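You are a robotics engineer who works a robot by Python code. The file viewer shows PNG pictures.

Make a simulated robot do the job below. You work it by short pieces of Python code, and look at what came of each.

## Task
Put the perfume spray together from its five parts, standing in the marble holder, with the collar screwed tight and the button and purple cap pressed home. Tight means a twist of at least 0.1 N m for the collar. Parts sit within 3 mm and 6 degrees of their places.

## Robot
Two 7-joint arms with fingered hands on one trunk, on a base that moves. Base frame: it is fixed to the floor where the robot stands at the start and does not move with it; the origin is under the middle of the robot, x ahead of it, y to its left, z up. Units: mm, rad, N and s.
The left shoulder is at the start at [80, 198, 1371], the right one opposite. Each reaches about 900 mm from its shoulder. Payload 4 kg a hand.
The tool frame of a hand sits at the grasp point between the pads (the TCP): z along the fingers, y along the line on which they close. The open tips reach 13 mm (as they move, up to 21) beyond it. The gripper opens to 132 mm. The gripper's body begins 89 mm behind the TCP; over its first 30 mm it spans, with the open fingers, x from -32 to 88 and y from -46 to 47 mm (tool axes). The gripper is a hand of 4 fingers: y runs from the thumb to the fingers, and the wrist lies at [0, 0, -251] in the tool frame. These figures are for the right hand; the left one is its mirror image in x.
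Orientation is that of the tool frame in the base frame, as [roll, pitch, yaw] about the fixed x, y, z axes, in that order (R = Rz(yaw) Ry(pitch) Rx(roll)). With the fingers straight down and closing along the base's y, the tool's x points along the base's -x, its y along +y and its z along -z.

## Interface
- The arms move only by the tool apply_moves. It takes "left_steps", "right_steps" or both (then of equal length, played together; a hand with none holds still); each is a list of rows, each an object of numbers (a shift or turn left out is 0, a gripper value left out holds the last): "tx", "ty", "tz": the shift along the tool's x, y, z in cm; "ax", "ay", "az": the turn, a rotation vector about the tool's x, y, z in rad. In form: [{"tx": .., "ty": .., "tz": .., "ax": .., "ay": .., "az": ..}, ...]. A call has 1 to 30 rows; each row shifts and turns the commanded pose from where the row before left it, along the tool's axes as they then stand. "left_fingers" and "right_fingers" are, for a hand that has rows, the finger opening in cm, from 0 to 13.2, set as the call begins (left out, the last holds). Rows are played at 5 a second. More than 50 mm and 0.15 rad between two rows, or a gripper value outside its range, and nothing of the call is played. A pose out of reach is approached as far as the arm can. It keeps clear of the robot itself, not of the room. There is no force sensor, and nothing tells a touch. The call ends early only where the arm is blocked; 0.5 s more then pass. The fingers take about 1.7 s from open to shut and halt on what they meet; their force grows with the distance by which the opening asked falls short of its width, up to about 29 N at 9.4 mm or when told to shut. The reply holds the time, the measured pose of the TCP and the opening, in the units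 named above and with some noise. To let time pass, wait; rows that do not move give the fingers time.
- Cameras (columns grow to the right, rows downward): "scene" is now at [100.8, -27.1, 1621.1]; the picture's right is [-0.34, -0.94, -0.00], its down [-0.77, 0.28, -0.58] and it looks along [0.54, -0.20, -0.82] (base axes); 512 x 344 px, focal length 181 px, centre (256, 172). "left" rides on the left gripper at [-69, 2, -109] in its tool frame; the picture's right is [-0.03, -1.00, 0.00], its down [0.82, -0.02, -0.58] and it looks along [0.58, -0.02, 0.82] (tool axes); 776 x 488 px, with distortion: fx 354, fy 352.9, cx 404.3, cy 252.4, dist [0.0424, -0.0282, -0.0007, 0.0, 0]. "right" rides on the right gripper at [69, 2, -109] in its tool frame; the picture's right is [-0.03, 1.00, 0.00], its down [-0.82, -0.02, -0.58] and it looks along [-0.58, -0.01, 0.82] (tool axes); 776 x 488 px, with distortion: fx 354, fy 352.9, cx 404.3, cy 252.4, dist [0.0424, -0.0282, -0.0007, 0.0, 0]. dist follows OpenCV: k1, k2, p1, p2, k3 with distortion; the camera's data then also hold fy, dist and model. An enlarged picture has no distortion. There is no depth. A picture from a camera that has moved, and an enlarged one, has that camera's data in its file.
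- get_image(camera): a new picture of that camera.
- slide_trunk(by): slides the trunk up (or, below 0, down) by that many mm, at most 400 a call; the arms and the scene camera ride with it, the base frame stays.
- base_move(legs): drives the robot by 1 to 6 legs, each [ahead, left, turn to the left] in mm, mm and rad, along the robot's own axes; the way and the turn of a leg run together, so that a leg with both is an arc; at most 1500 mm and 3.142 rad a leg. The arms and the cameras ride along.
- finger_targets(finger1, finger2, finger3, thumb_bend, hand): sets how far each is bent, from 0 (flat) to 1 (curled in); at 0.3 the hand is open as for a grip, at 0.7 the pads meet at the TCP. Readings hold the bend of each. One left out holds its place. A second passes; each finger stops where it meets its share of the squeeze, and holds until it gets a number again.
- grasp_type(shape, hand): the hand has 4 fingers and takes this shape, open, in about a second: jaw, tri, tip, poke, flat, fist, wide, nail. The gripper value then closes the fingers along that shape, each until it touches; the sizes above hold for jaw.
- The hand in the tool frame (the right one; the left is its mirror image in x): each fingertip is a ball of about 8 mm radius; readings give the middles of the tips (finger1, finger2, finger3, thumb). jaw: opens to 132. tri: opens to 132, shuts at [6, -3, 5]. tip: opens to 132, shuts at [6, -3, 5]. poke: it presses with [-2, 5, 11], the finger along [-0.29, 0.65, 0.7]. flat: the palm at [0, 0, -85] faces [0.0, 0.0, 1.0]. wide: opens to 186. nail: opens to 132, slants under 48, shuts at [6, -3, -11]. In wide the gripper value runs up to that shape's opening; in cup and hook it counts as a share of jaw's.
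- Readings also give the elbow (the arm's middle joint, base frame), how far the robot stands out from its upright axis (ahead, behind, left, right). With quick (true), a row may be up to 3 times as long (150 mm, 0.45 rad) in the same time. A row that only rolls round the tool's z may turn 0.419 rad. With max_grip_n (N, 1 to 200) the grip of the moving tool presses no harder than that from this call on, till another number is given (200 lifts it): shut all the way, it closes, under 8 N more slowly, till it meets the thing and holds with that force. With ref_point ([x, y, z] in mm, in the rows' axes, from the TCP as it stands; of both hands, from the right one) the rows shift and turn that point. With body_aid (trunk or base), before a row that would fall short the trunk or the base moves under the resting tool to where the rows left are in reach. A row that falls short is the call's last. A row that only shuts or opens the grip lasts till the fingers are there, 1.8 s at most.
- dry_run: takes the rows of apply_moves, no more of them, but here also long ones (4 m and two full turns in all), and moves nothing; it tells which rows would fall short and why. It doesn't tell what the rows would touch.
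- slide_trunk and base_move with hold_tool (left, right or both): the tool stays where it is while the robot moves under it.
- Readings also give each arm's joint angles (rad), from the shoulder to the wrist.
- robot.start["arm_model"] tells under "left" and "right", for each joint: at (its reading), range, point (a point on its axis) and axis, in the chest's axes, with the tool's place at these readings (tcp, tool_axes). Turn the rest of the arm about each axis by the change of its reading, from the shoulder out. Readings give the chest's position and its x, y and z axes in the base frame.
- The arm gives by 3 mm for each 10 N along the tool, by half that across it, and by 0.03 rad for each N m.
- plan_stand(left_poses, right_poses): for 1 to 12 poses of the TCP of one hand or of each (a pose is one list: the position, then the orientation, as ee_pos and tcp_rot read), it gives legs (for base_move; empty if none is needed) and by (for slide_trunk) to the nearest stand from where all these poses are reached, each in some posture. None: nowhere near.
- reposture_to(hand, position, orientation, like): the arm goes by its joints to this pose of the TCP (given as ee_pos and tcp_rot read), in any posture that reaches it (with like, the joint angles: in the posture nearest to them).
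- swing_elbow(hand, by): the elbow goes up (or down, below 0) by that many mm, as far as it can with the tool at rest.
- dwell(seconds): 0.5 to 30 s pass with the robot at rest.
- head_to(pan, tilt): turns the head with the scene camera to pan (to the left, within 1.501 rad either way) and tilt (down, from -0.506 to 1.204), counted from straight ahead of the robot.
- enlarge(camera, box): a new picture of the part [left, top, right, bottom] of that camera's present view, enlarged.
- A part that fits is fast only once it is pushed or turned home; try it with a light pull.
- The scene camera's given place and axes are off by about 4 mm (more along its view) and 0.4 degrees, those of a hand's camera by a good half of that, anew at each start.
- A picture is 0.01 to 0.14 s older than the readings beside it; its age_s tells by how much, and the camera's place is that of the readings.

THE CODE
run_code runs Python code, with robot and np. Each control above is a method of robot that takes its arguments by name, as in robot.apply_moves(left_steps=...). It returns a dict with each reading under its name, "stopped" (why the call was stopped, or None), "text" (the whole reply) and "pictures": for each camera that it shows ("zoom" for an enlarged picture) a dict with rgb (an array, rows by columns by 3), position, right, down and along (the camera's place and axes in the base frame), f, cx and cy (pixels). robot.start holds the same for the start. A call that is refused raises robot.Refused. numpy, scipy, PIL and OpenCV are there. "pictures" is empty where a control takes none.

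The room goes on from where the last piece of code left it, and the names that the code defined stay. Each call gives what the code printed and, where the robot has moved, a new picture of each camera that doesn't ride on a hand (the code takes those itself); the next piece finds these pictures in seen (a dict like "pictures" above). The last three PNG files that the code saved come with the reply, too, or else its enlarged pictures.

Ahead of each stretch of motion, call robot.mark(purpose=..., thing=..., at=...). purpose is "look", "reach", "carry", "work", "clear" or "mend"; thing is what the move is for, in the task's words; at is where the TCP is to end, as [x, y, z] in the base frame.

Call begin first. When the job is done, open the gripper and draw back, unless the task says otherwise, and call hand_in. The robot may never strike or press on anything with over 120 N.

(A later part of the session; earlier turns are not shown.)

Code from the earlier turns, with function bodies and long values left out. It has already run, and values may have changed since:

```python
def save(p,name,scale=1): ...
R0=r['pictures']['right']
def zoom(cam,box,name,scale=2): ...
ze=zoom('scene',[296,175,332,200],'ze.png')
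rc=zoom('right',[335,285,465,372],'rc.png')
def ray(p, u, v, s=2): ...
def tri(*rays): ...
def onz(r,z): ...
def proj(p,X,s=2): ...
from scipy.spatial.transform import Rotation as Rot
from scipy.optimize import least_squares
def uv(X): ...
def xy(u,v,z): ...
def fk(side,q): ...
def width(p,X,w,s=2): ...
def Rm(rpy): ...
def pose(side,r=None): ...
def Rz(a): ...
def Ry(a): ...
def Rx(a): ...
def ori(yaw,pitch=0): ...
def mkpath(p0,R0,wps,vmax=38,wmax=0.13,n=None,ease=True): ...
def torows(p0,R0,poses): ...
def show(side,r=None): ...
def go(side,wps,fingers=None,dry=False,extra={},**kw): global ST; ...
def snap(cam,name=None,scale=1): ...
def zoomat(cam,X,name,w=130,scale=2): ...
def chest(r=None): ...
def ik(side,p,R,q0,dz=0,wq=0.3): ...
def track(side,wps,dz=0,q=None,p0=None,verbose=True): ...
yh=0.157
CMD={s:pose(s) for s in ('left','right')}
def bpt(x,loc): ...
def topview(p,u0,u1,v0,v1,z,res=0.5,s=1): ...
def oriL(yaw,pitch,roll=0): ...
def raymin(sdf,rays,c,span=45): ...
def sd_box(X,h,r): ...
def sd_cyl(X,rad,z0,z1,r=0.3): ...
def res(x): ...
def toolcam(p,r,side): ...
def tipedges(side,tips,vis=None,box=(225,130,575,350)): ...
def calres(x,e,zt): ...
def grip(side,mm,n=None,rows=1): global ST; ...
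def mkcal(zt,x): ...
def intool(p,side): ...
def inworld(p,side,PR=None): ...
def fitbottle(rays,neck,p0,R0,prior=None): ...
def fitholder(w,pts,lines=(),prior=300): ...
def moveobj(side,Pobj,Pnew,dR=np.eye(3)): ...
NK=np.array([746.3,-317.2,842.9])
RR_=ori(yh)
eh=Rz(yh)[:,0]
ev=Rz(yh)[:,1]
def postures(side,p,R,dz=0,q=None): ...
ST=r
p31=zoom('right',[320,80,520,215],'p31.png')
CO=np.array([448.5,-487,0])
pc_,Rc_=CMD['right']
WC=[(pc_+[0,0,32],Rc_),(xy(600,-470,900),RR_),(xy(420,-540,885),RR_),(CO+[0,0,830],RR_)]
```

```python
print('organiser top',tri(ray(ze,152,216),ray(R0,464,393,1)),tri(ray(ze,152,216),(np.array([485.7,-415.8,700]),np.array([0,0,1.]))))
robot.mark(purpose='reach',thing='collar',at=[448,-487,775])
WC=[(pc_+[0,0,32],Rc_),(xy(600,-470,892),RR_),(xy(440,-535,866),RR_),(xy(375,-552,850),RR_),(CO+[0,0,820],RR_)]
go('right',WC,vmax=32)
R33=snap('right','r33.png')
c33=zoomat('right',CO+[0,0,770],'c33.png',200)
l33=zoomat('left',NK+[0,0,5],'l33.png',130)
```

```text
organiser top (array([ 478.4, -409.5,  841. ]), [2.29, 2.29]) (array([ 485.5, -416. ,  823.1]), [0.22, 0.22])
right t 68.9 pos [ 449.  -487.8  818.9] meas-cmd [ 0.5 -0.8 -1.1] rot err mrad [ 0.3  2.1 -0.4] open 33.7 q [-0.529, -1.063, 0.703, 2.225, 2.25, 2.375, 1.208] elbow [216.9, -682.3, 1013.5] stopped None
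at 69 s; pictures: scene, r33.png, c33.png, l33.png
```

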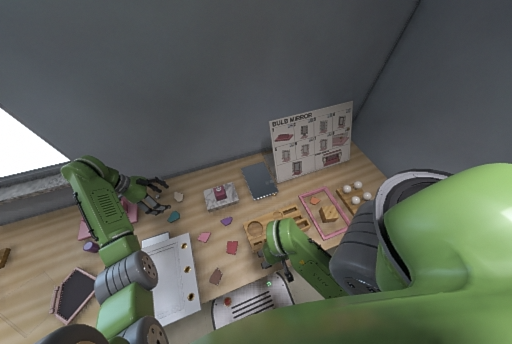

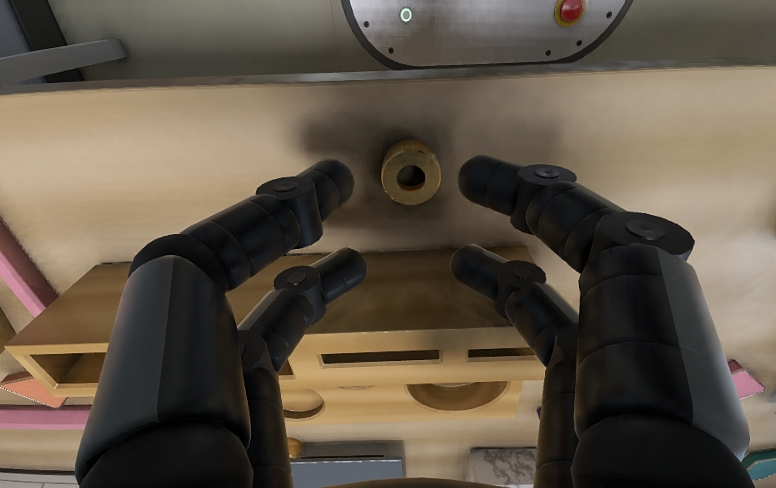

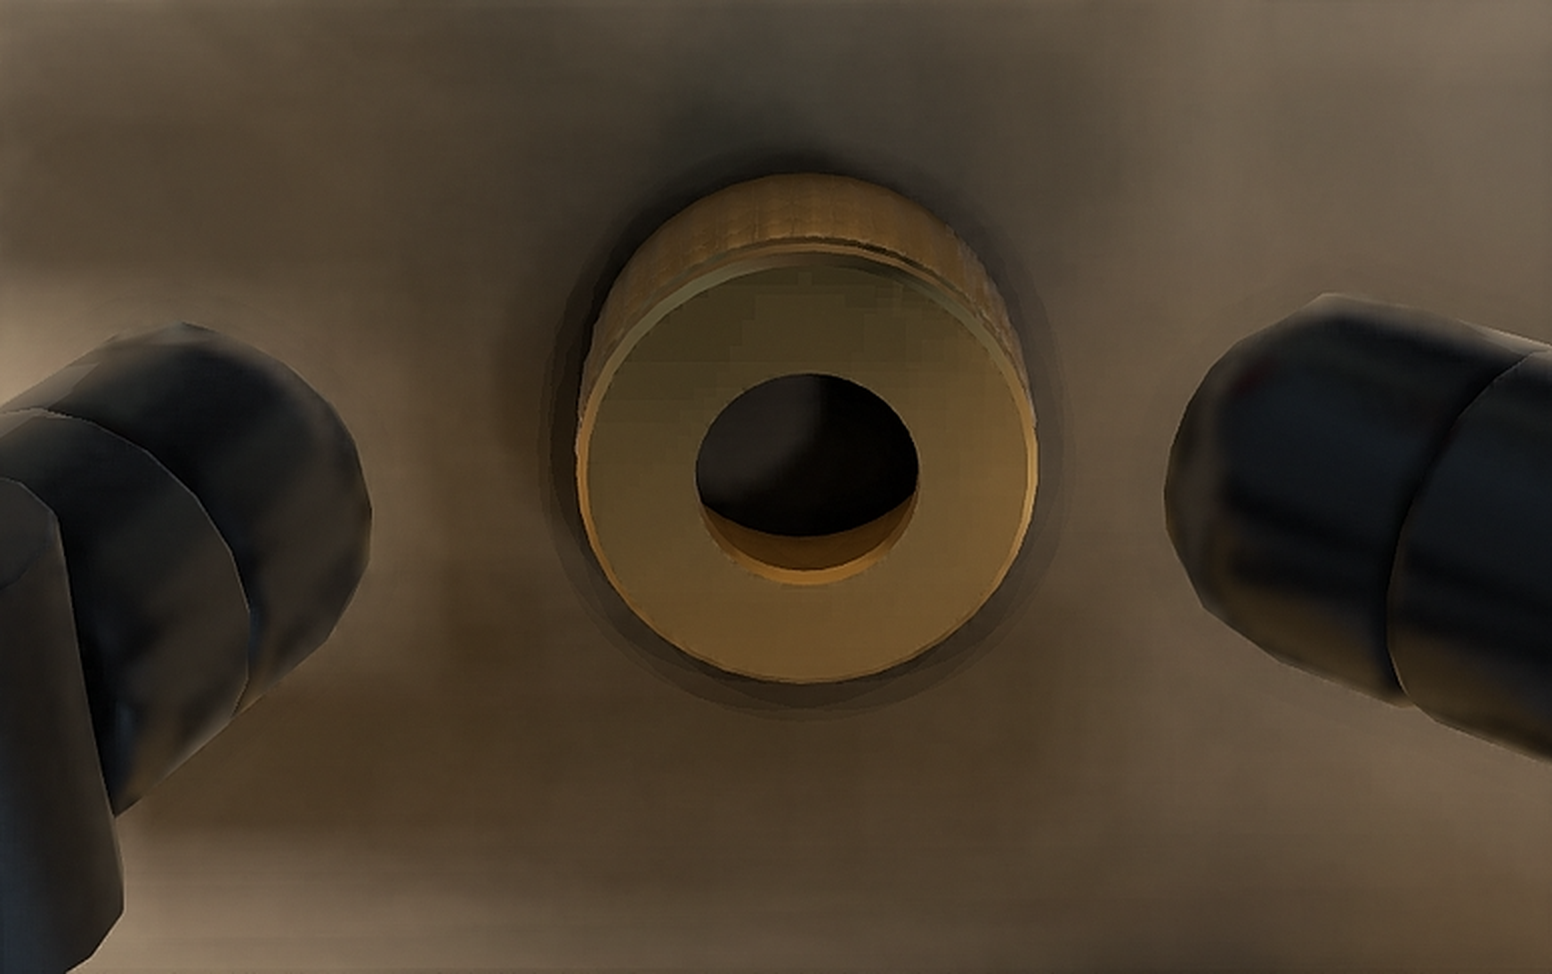

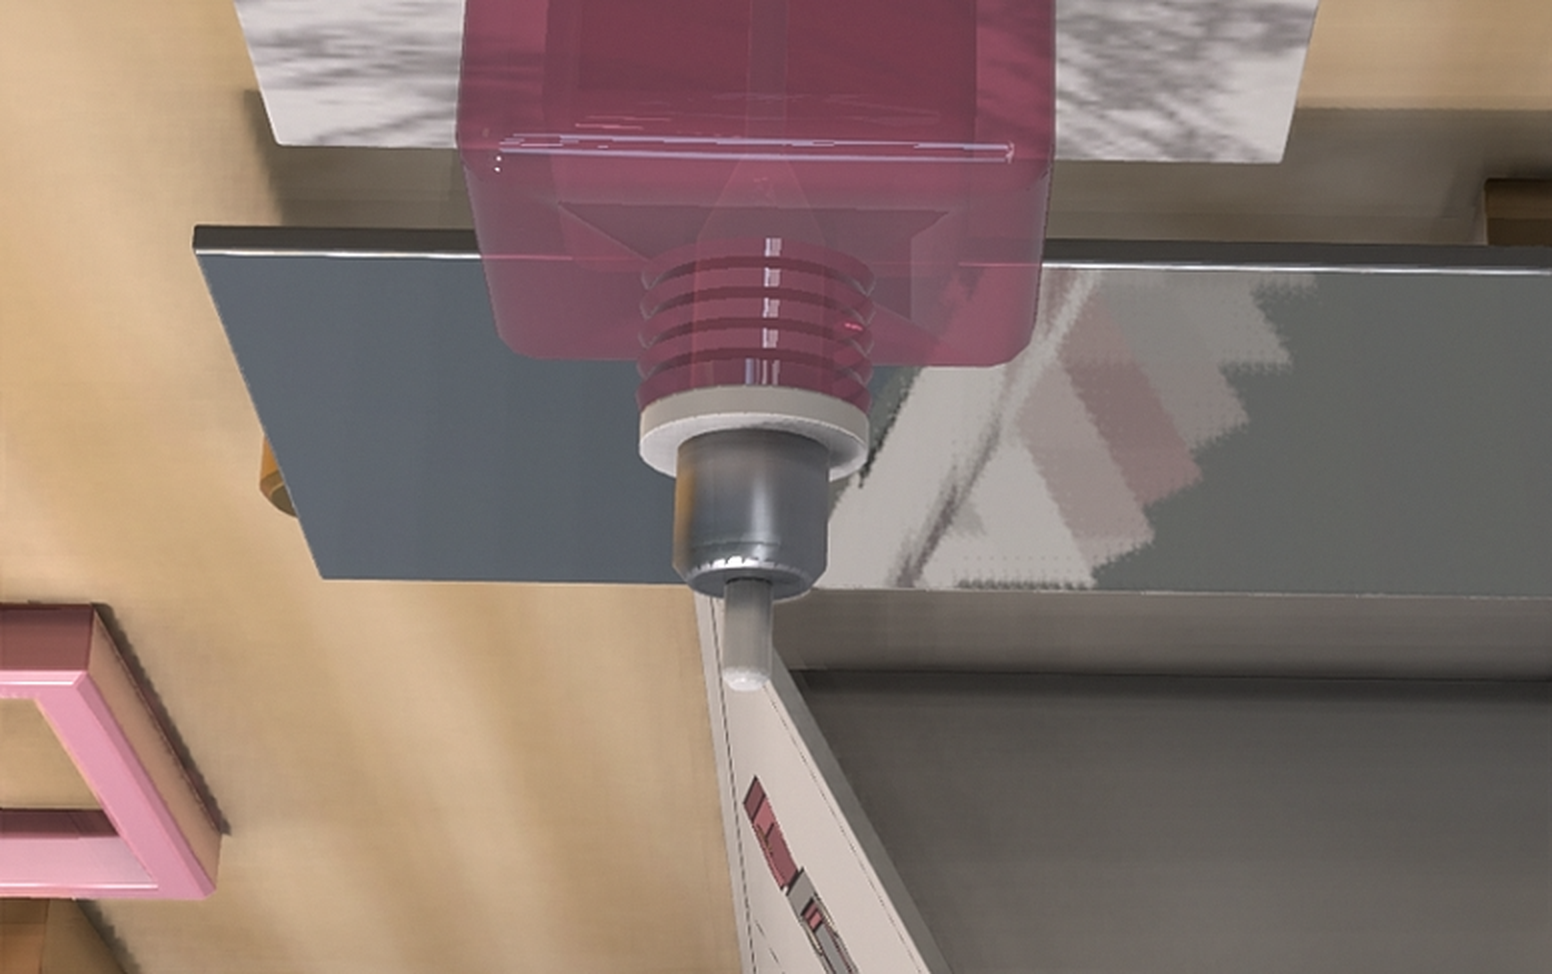

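```python
w1=inworld(c33,'right',(CMD['right'][0]+[0.3,-0.4,-0.8],CMD['right'][1])); w0=inworld(rc,'right',(np.array([183.8,-471.2,971.9]),Rm([3.141,0.001,-3.142])))
s1=[(805,172),(690,204),(925,208),(580,400),(1036,420),(576,470),(1039,470),(630,603),(985,603),(807,684),(700,660),(915,658),(610,290),(1000,290)]
s0=[(757,312),(680,335),(835,335),(637,410),(878,410),(634,480),(877,480),(757,574),(670,544),(845,543)]
def res(x):
    out=[]
    for w,ss,off in ((w1,s1,np.zeros(3)),(w0,s0,x[5:8])):
        rays=[(o+off,d) for o,d in [ray(w,*p) for p in ss]]
        out.append(raymin(lambda X: sd_cyl(X-[x[0],x[1],0],x[4],x[2],x[3],0.6),rays,[x[0],x[1],767],40))
    out.append(x[5:8]*0.1); out.append([(x[2]-759.5)*0.1])
    return np.concatenate(out)
s_=least_squares(res,[448,-487,759,775,13.7,0,0,0]); xc=s_.x; print(np.round(xc,2).tolist(),s_.fun)
print('hole',width(w1,[xc[0],xc[1],xc[3]],223),onz(ray(w1,807,479),xc[3]))
print('in tool',CMD['right'][1].T@(np.array([xc[0],xc[1],xc[3]])-CMD['right'][0]-[0.3,-0.4,-0.8]))
```

```text
[445.75, -485.95, 761.13, 775.26, 13.56, -0.43, 1.9, 0.44] [ 0.   0.  -0.1  0.2  0.1 -0.   0.  -0.2  0.   0.1  0.   0.1 -0.  -0.
  0.2 -0.2 -0.1  0.   0.1 -0.  -0.1  0.3 -0.2 -0.2 -0.   0.2  0.   0.2]
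hole 13.024566192515985 [ 445.8 -486.   775.3]
in tool [ 2.8  1.9 43.9]
at 69 s; pictures: none, as the robot has not moved
```

```python
wt=intool(p31,'right'); o,d=ray(wt,657,846); print('pump stem in tool',o+d*(-5.5-o[2])/d[2])
g=np.array([xc[0]-0.3,xc[1]+0.4,778.0])
go('right',[(g+[0,0,25],RR_),(g,RR_)],vmax=8)
print(ST['right_fingertips'])
c34=zoom('right',[270,120,540,330],'c34.png')
```

```text
pump stem in tool [18.  -1.  -5.5]
right t 70.8 pos [ 446.3 -486.2  777.4] meas-cmd [ 0.9 -0.7 -0.6] rot err mrad [ 0.3  2.1 -0.4] open 33.7 q [-0.555, -0.974, 0.541, 2.225, 2.334, 2.251, 1.318] elbow [213.8, -686.8, 994.3] stopped None
[[17.7, 25.3, 5.3], [-18.0, 24.5, 5.3], [-18.0, -23.7, 5.0], [18.2, -25.9, 6.0]]
at 71 s; pictures: scene, c34.png
```

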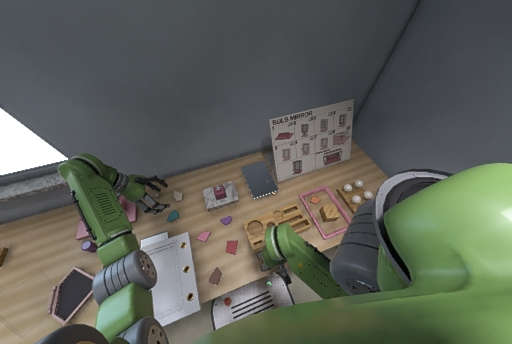

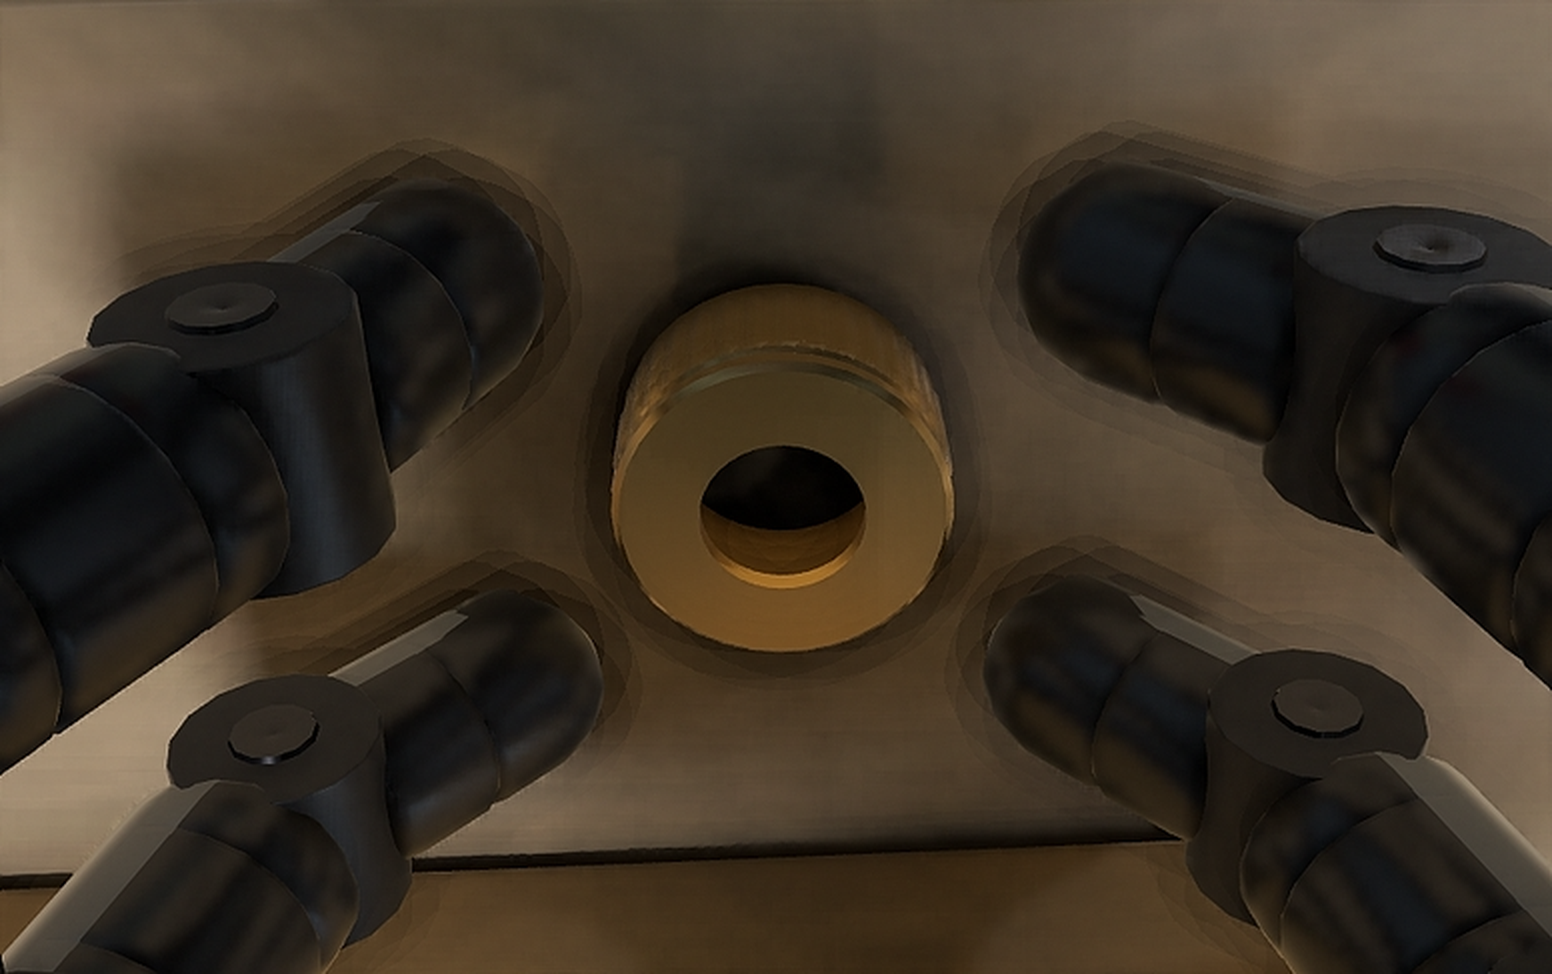

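```python
def fitcyl(w,ss,c0,rad,h,r=0.6,tilt=False,up=-1):
    rays=[ray(w,*p) for p in ss]
    def res(x):
        R=Rot.from_rotvec([x[3],x[4],0]).as_matrix()
        z0,z1=(0,h) if up<0 else (-h,0)
        return np.concatenate([raymin(lambda X: sd_cyl((X-x[:3])@R,rad,z0,z1,r),rays,c0,50),x[3:5]*(1 if tilt else 300)])
    s=least_squares(res,list(c0)+[0,0],x_scale=[1,1,1,.05,.05]); return s.x,s.fun
x,f=fitcyl(intool(c34,'right'),[(783,283),(690,310),(880,312),(619,420),(946,420),(611,495),(954,495),(783,652),(660,602),(905,603)],[0,0,2],13.56,14.2)
print(np.round(x,2).tolist(),f)
```

```text
[-0.03, -0.44, 3.42, -0.0, -0.0] [-0.1 -0.1 -0.   0.3  0.3  0.  -0.1  0.2 -0.2 -0.2 -0.  -0. ]
at 71 s; pictures: none, as the robot has not moved
```

```python
pc_,Rc_=CMD['right']
go('right',[(pc_+Rc_@np.array([0,-0.3,1.3]),Rc_)])
grip('right',0,10)
c35=zoom('right',[270,120,540,330],'c35.png')
```

```text
right t 71.3 pos [ 445.6 -487.3  775.7] meas-cmd [ 0.1 -1.5 -1. ] rot err mrad [ 2.2  2.4 -0.4] open 33.7 q [-0.552, -0.97, 0.536, 2.224, 2.34, 2.243, 1.319] elbow [216.1, -685.2, 992.2] stopped None
right t 73.0 pos [ 445.6 -487.4  775.9] meas-cmd [ 0.1 -1.6 -0.8] rot err mrad [ 0.3  2.1 -0.4] open 0.0 q [-0.552, -0.97, 0.536, 2.224, 2.339, 2.243, 1.319] elbow [216.1, -685.2, 992.2] stopped None
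  tips [[18.2, 5.2, 4.7], [-17.6, 5.3, 4.0], [-18.4, -5.2, 3.5], [18.8, -5.5, 4.8]] bend [0.71, 0.71, 0.71, 0.7]
at 73 s; pictures: scene, c35.png
```

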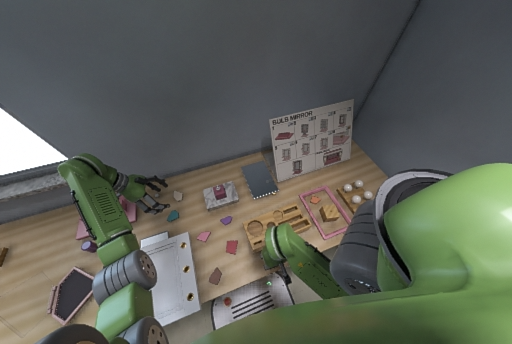

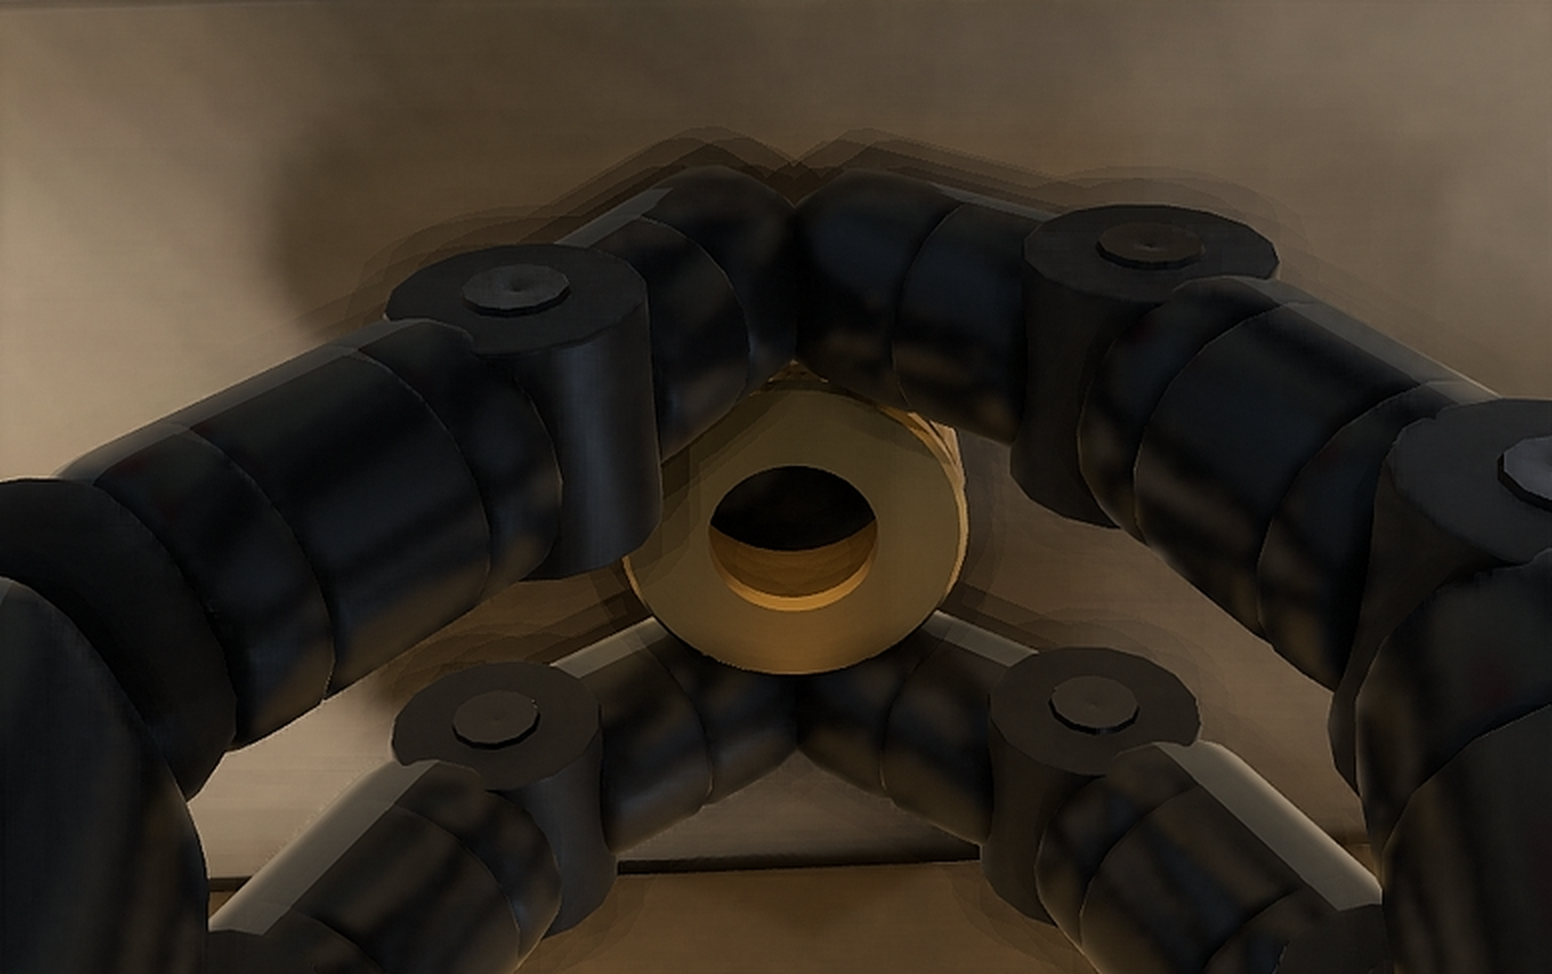

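```python
robot.mark(purpose='carry',thing='collar',at=[746,-317,850])
pc_,Rc_=CMD['right']
go('right',[(pc_+[0,0,22],Rc_)],vmax=8)
print(ST['right_fingertips'])
c36=zoom('right',[270,120,540,330],'c36.png')
```

```text
right t 74.5 pos [ 445.1 -487.1  797. ] meas-cmd [-0.4 -1.3 -1.7] rot err mrad [ 0.3  2.1 -0.4] open 0.0 q [-0.559, -0.991, 0.586, 2.278, 2.239, 2.391, 1.225] elbow [216.5, -685.6, 991.9] stopped None
[[18.2, 5.2, 4.7], [-17.6, 5.3, 4.0], [-18.4, -5.2, 3.5], [19.7, -3.6, 4.9]]
at 74 s; pictures: scene, c36.png
```

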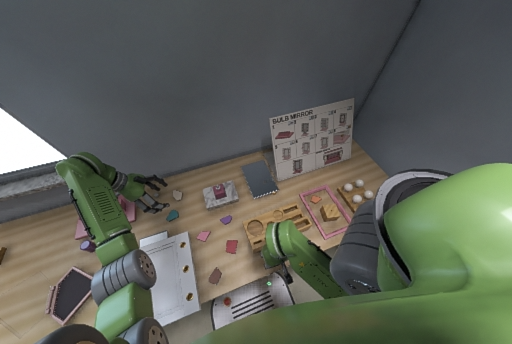

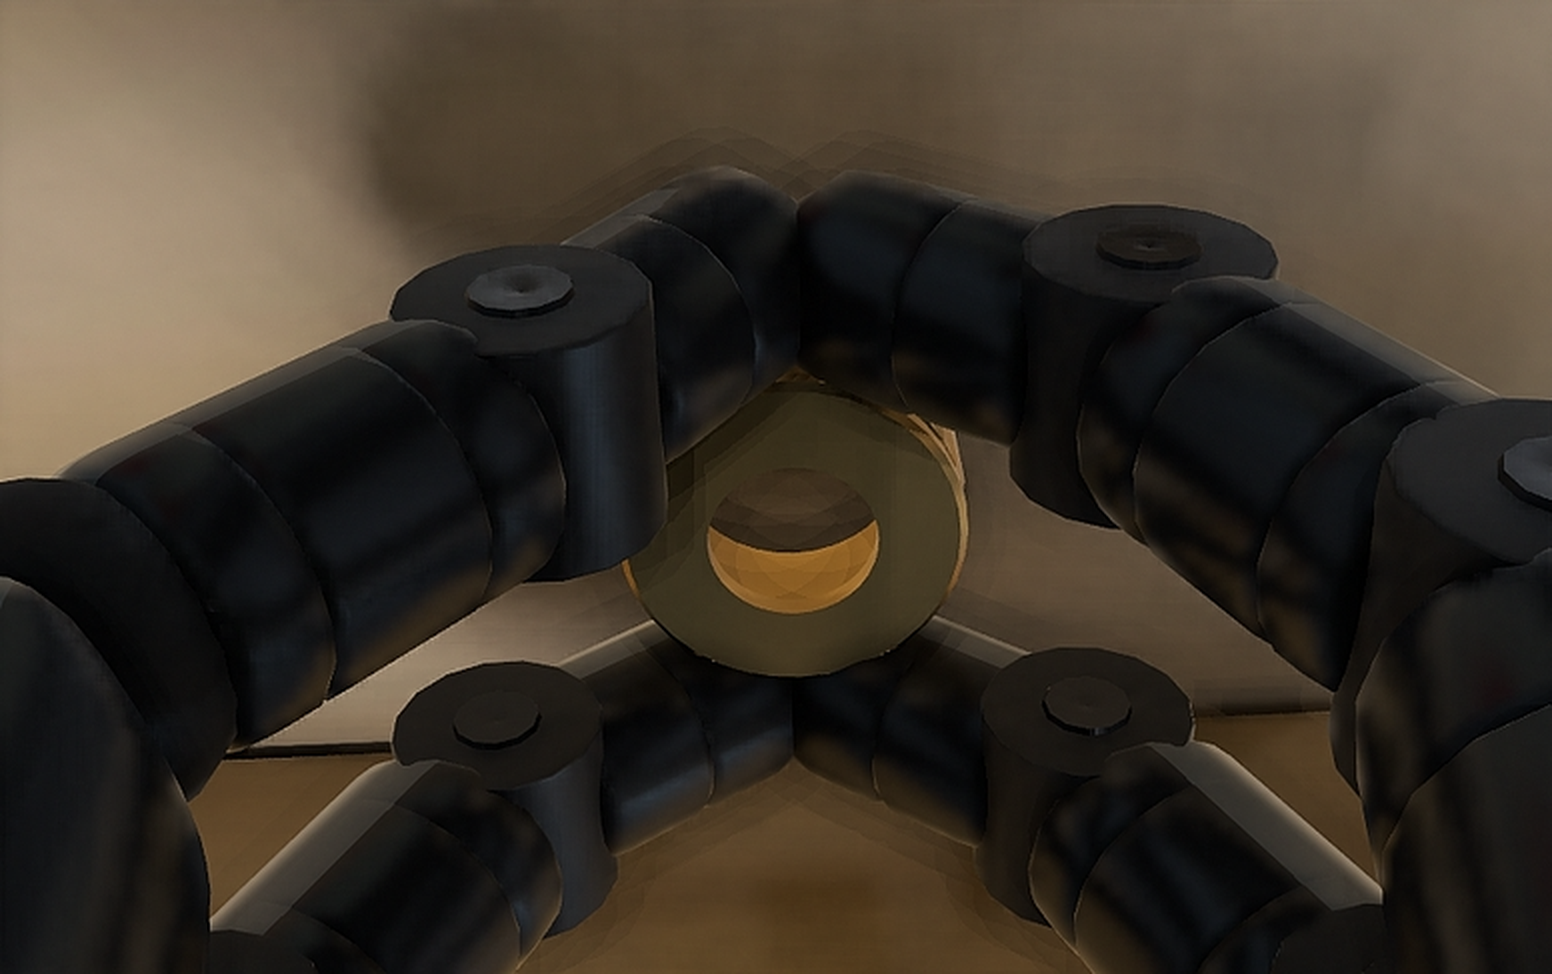

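```python
pc_,Rc_=CMD['right']; RC=ori(yh+np.pi)
W=[(np.array([pc_[0],pc_[1],850]),ori(yh+0.05)),(xy(450,-530,872),ori(yh+0.8)),(xy(570,-485,892),ori(yh+1.9)),(xy(670,-442,900),ori(yh+2.9)),(np.array([745.5,-317,892]),RC)]
go('right',W,dry=True); 
go('right',W)
print(ST['right_fingertips'])
c37=zoom('right',[290,110,520,290],'c37.png')
l37=zoomat('left',NK+[0,0,25],'l37.png',150)
```

```text
27 every row is in reach
right fingertips at the last pose, as now bent (base frame): [[765.0, -321.0, 885.0], [729.0, -325.0, 886.0], [728.0, -316.0, 886.0], [764.0, -311.0, 885.0]]
right t 80.3 pos [ 745.5 -317.6  890.6] meas-cmd [ 0.  -0.6 -1.4] rot err mrad [-0.4 -0.1 -2. ] open 0.0 q [-0.408, -0.026, 1.401, 0.489, 2.251, 2.372, -2.049] elbow [490.2, -482.1, 1092.4] stopped None
[[18.2, 5.2, 4.7], [-17.6, 5.3, 4.0], [-18.4, -5.2, 3.5], [19.7, -3.6, 4.9]]
at 80 s; pictures: scene, c37.png, l37.png
```

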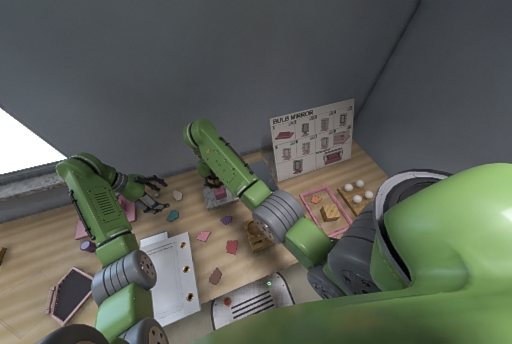

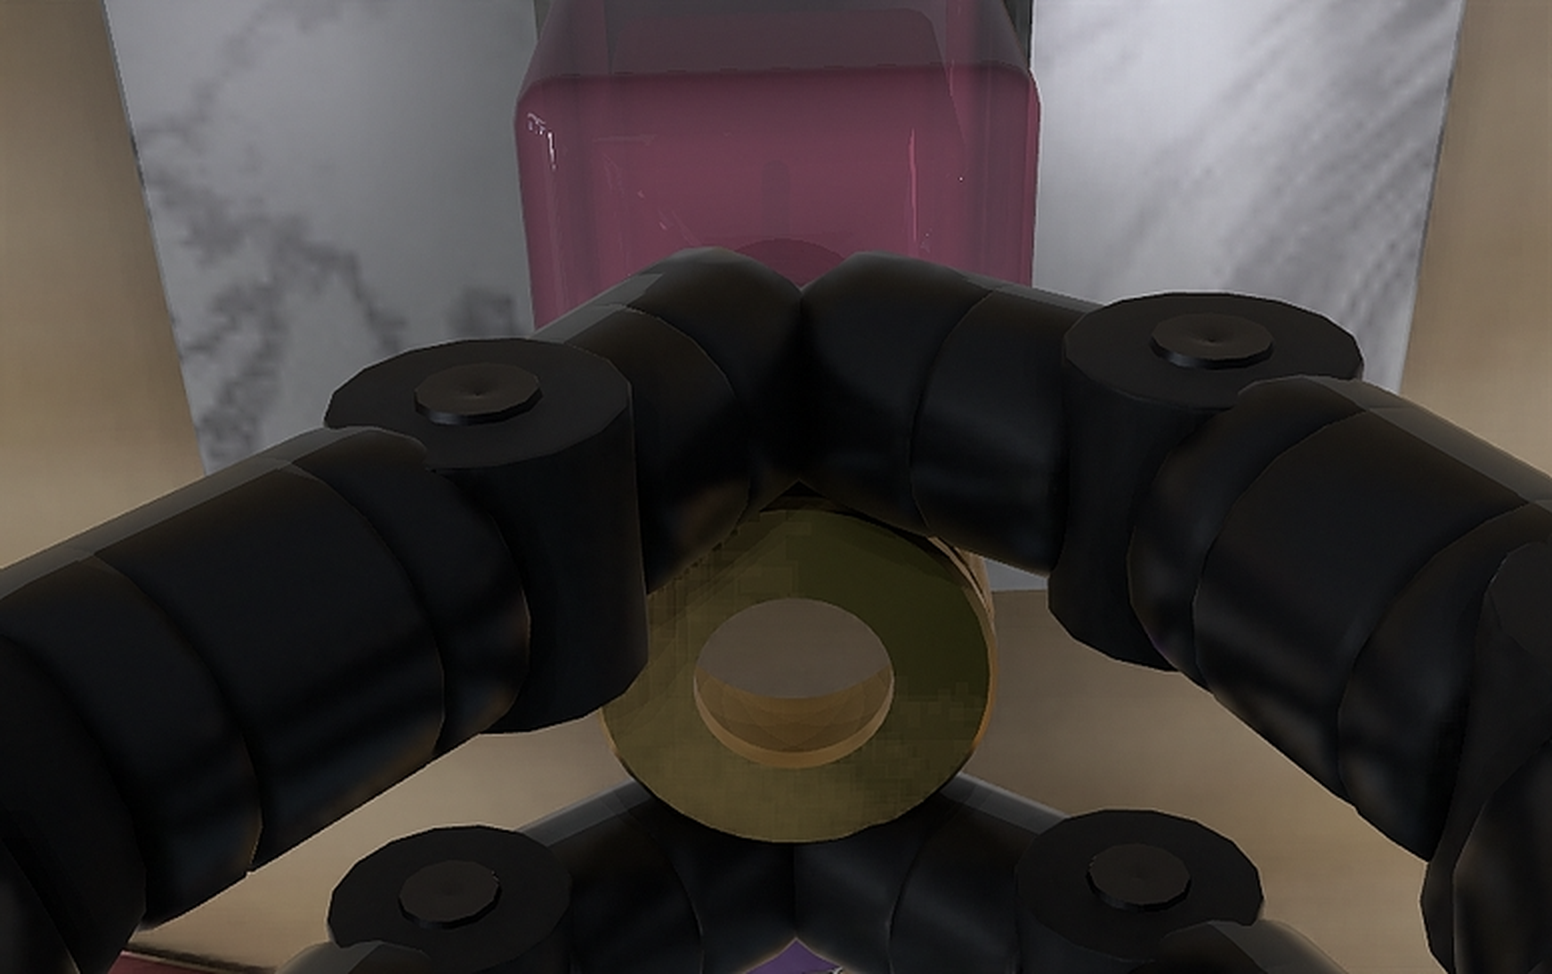

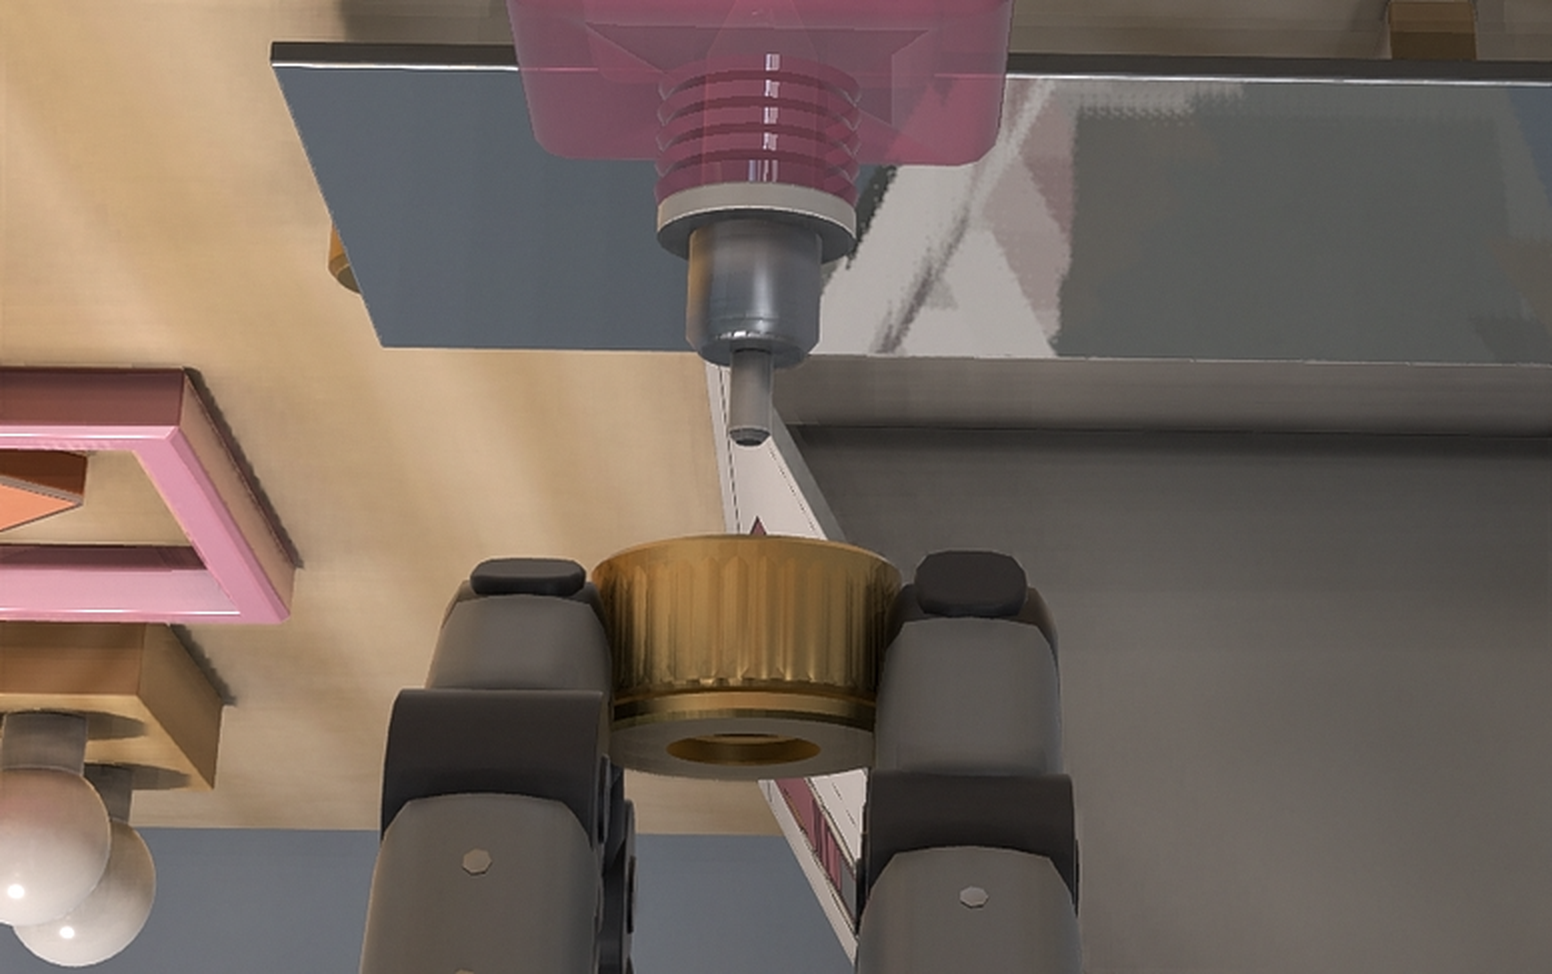

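```python
wl=inworld(l37,'left',pose('left')); wr=inworld(c37,'right')
ct,e=tri(ray(wl,744,749),ray(wr,794,683)); print('collar top',ct,e,'tool',CMD['right'][1].T@(ct-CMD['right'][0]))
def fitbottle2(w,ss,P0,wz=3):
    rays=[ray(w,*p) for p in ss]
    def res(x):
        R=Rz(x[3]); return np.concatenate([raymin(lambda X: sd_box((X-x[:3])@R-[0,0,28.6],(22.82,22.82,28.6),3.8),rays,x[:3]+[0,0,30],70),[(x[3]-yh)*wz]])
    s=least_squares(res,list(P0)+[yh],x_scale=[1,1,1,.03]); return s.x,s.fun
xb,f=fitbottle2(wr,[(515,130),(534,325),(1041,115),(1031,280),(522,92),(552,5),(1005,5),(1034,82)],[745,-317,774]); print('bottle (right cam)',np.round(xb,3).tolist(),f)
vb=(xb[:3]-ct)@ev; print('v offset',vb)
o,d=ray(wl,752,349); pb_=o+d*((ct+vb*ev-o)@ev)/(d@ev); print('pump body top',pb_,'u offset',(pb_-ct)@eh,'dz',pb_[2]-ct[2])
# tilt of the collar from its bottom rim and top face in the side view
def circfit(w,pts,c0,rad):
    def res(x):
        n=Rot.from_rotvec([x[2],x[3],0]).apply([0,0,1.]); c=c0+x[0]*eh+[0,0,x[1]]; out=[]
        for p in pts:
            o,d=ray(w,*p); X=o+d*((c-o)@n)/(d@n); out.append(np.linalg.norm(X-c)-rad)
        return out
    s=least_squares(res,[0,0,0,0],x_scale=[1,1,.05,.05]); return s.x,s.fun
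x,f=circfit(wl,[(666,747),(821,750),(744,733),(744,765),(690,737),(798,739),(690,759),(798,761)],ct,6.6); print(np.round(x,3).tolist(),f)
x,f=circfit(wl,[(594,572),(900,577),(745,534),(650,544),(845,547),(615,557),(880,562)],ct-[0,0,14.4],13.56); print(np.round(x,3).tolist(),f)
```

```text
collar top [ 746.3 -317.   893. ] [0.23, 0.23] tool [ 0.8  0.2 -1. ]
bottle (right cam) [744.978, -316.674, 776.619, 0.147] [ 0.   0.  -0.  -0.  -0.1  0.1  0.1 -0.  -0. ]
v offset 0.5668161385249387
pump body top [ 745.9 -316.5  858.6] u offset -0.28417465435866684 dz -34.41613255146581
[0.177, -0.103, -0.005, -0.001] [-0.  -0.1  0.1  0.1 -0.1 -0.1 -0.1 -0.1]
[-0.028, 1.036, -0.112, -0.01] [ 0.   0.1 -0.   0.   0.  -0.  -0.1]
at 80 s; pictures: none, as the robot has not moved
```

```python
pc_,Rc_=CMD['right']; cor=-0.3*eh+0.7*ev
go('right',[(pc_+cor+[0,0,-8],Rc_),(pc_+cor+[0,0,-27],Rc_)],vmax=6)
c38=zoom('right',[290,110,520,290],'c38.png')
l38=zoomat('left',NK+[0,0,12],'l38.png',150)
```

```text
right t 81.9 pos [ 746.3 -318.8  863.9] meas-cmd [ 1.2 -2.4 -1.1] rot err mrad [-0.4 -0.1 -4. ] open 0.0 q [-0.41, -0.033, 1.325, 0.531, 2.304, 2.297, -1.997] elbow [486.6, -482.7, 1078.7] stopped None
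at 82 s; pictures: scene, c38.png, l38.png
```

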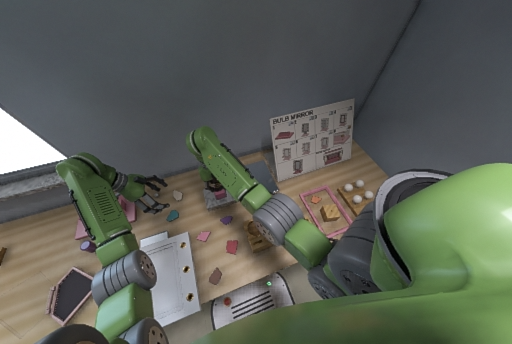

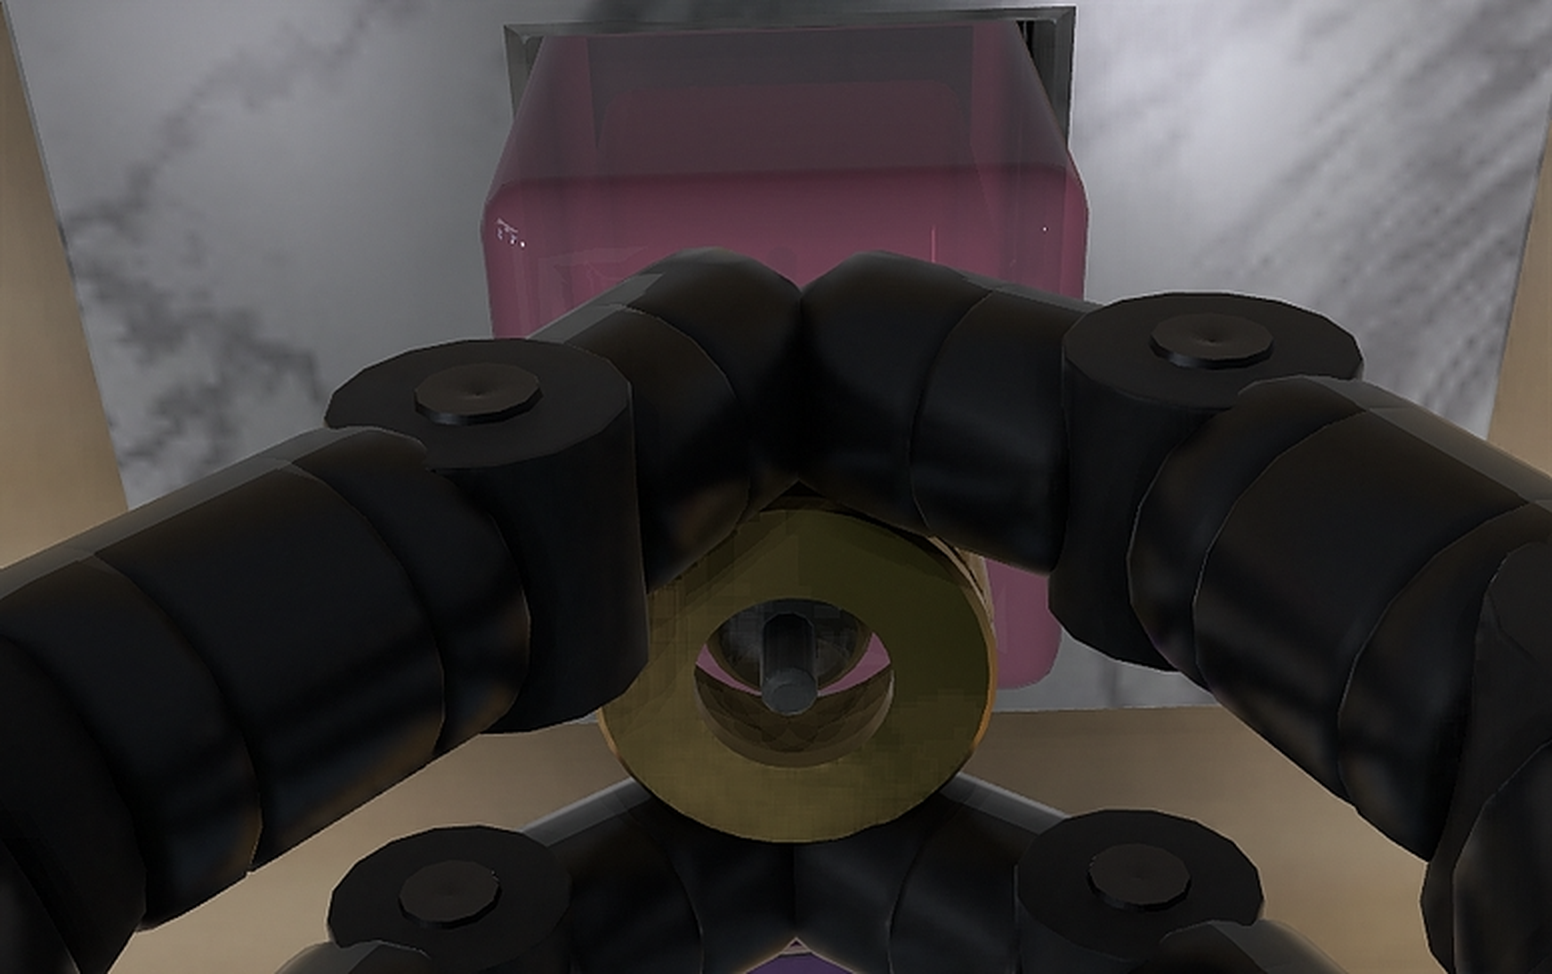

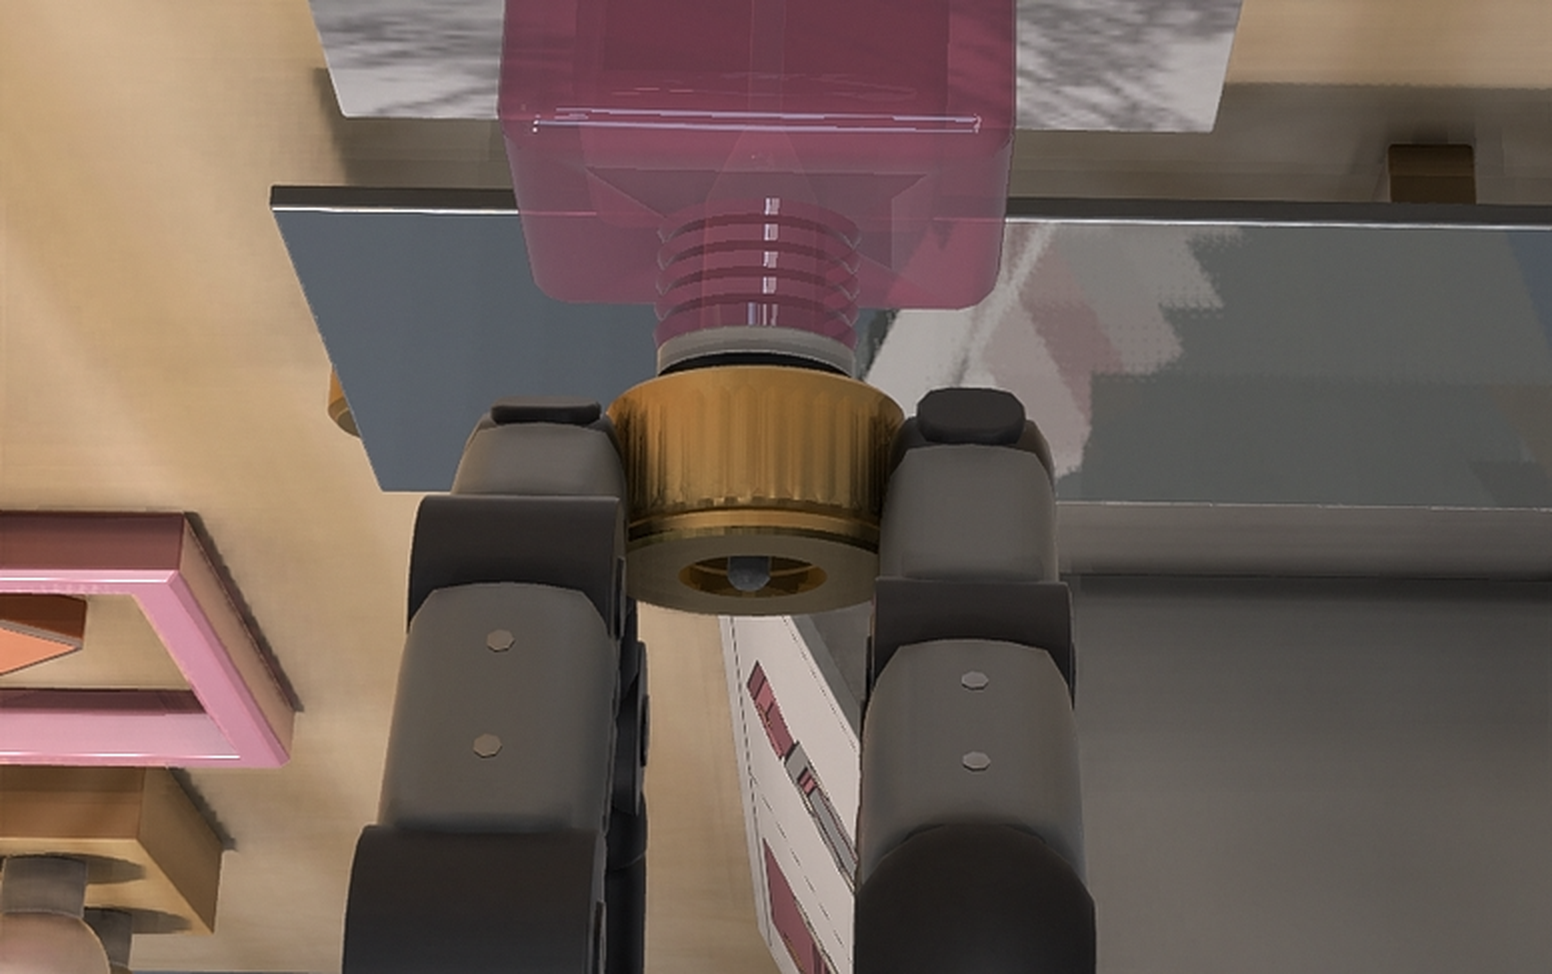

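```python
pc_,Rc_=CMD['right']; cor=-0.35*eh+0.3*ev
go('right',[(pc_+cor+[0,0,-2],Rc_),(pc_+cor+[0,0,-10],Rc_)],vmax=2.5)
c39=zoom('right',[290,110,520,290],'c39.png')
l39=zoomat('left',NK+[0,0,12],'l39.png',150)
```

```text
right t 83.4 pos [ 746.  -317.6  853. ] meas-cmd [ 1.3 -1.5 -2. ] rot err mrad [-0.2 -1.1 -4. ] open 0.0 q [-0.412, -0.037, 1.299, 0.545, 2.321, 2.269, -1.976] elbow [484.9, -483.5, 1073.9] stopped None
at 84 s; pictures: scene, c39.png, l39.png
```

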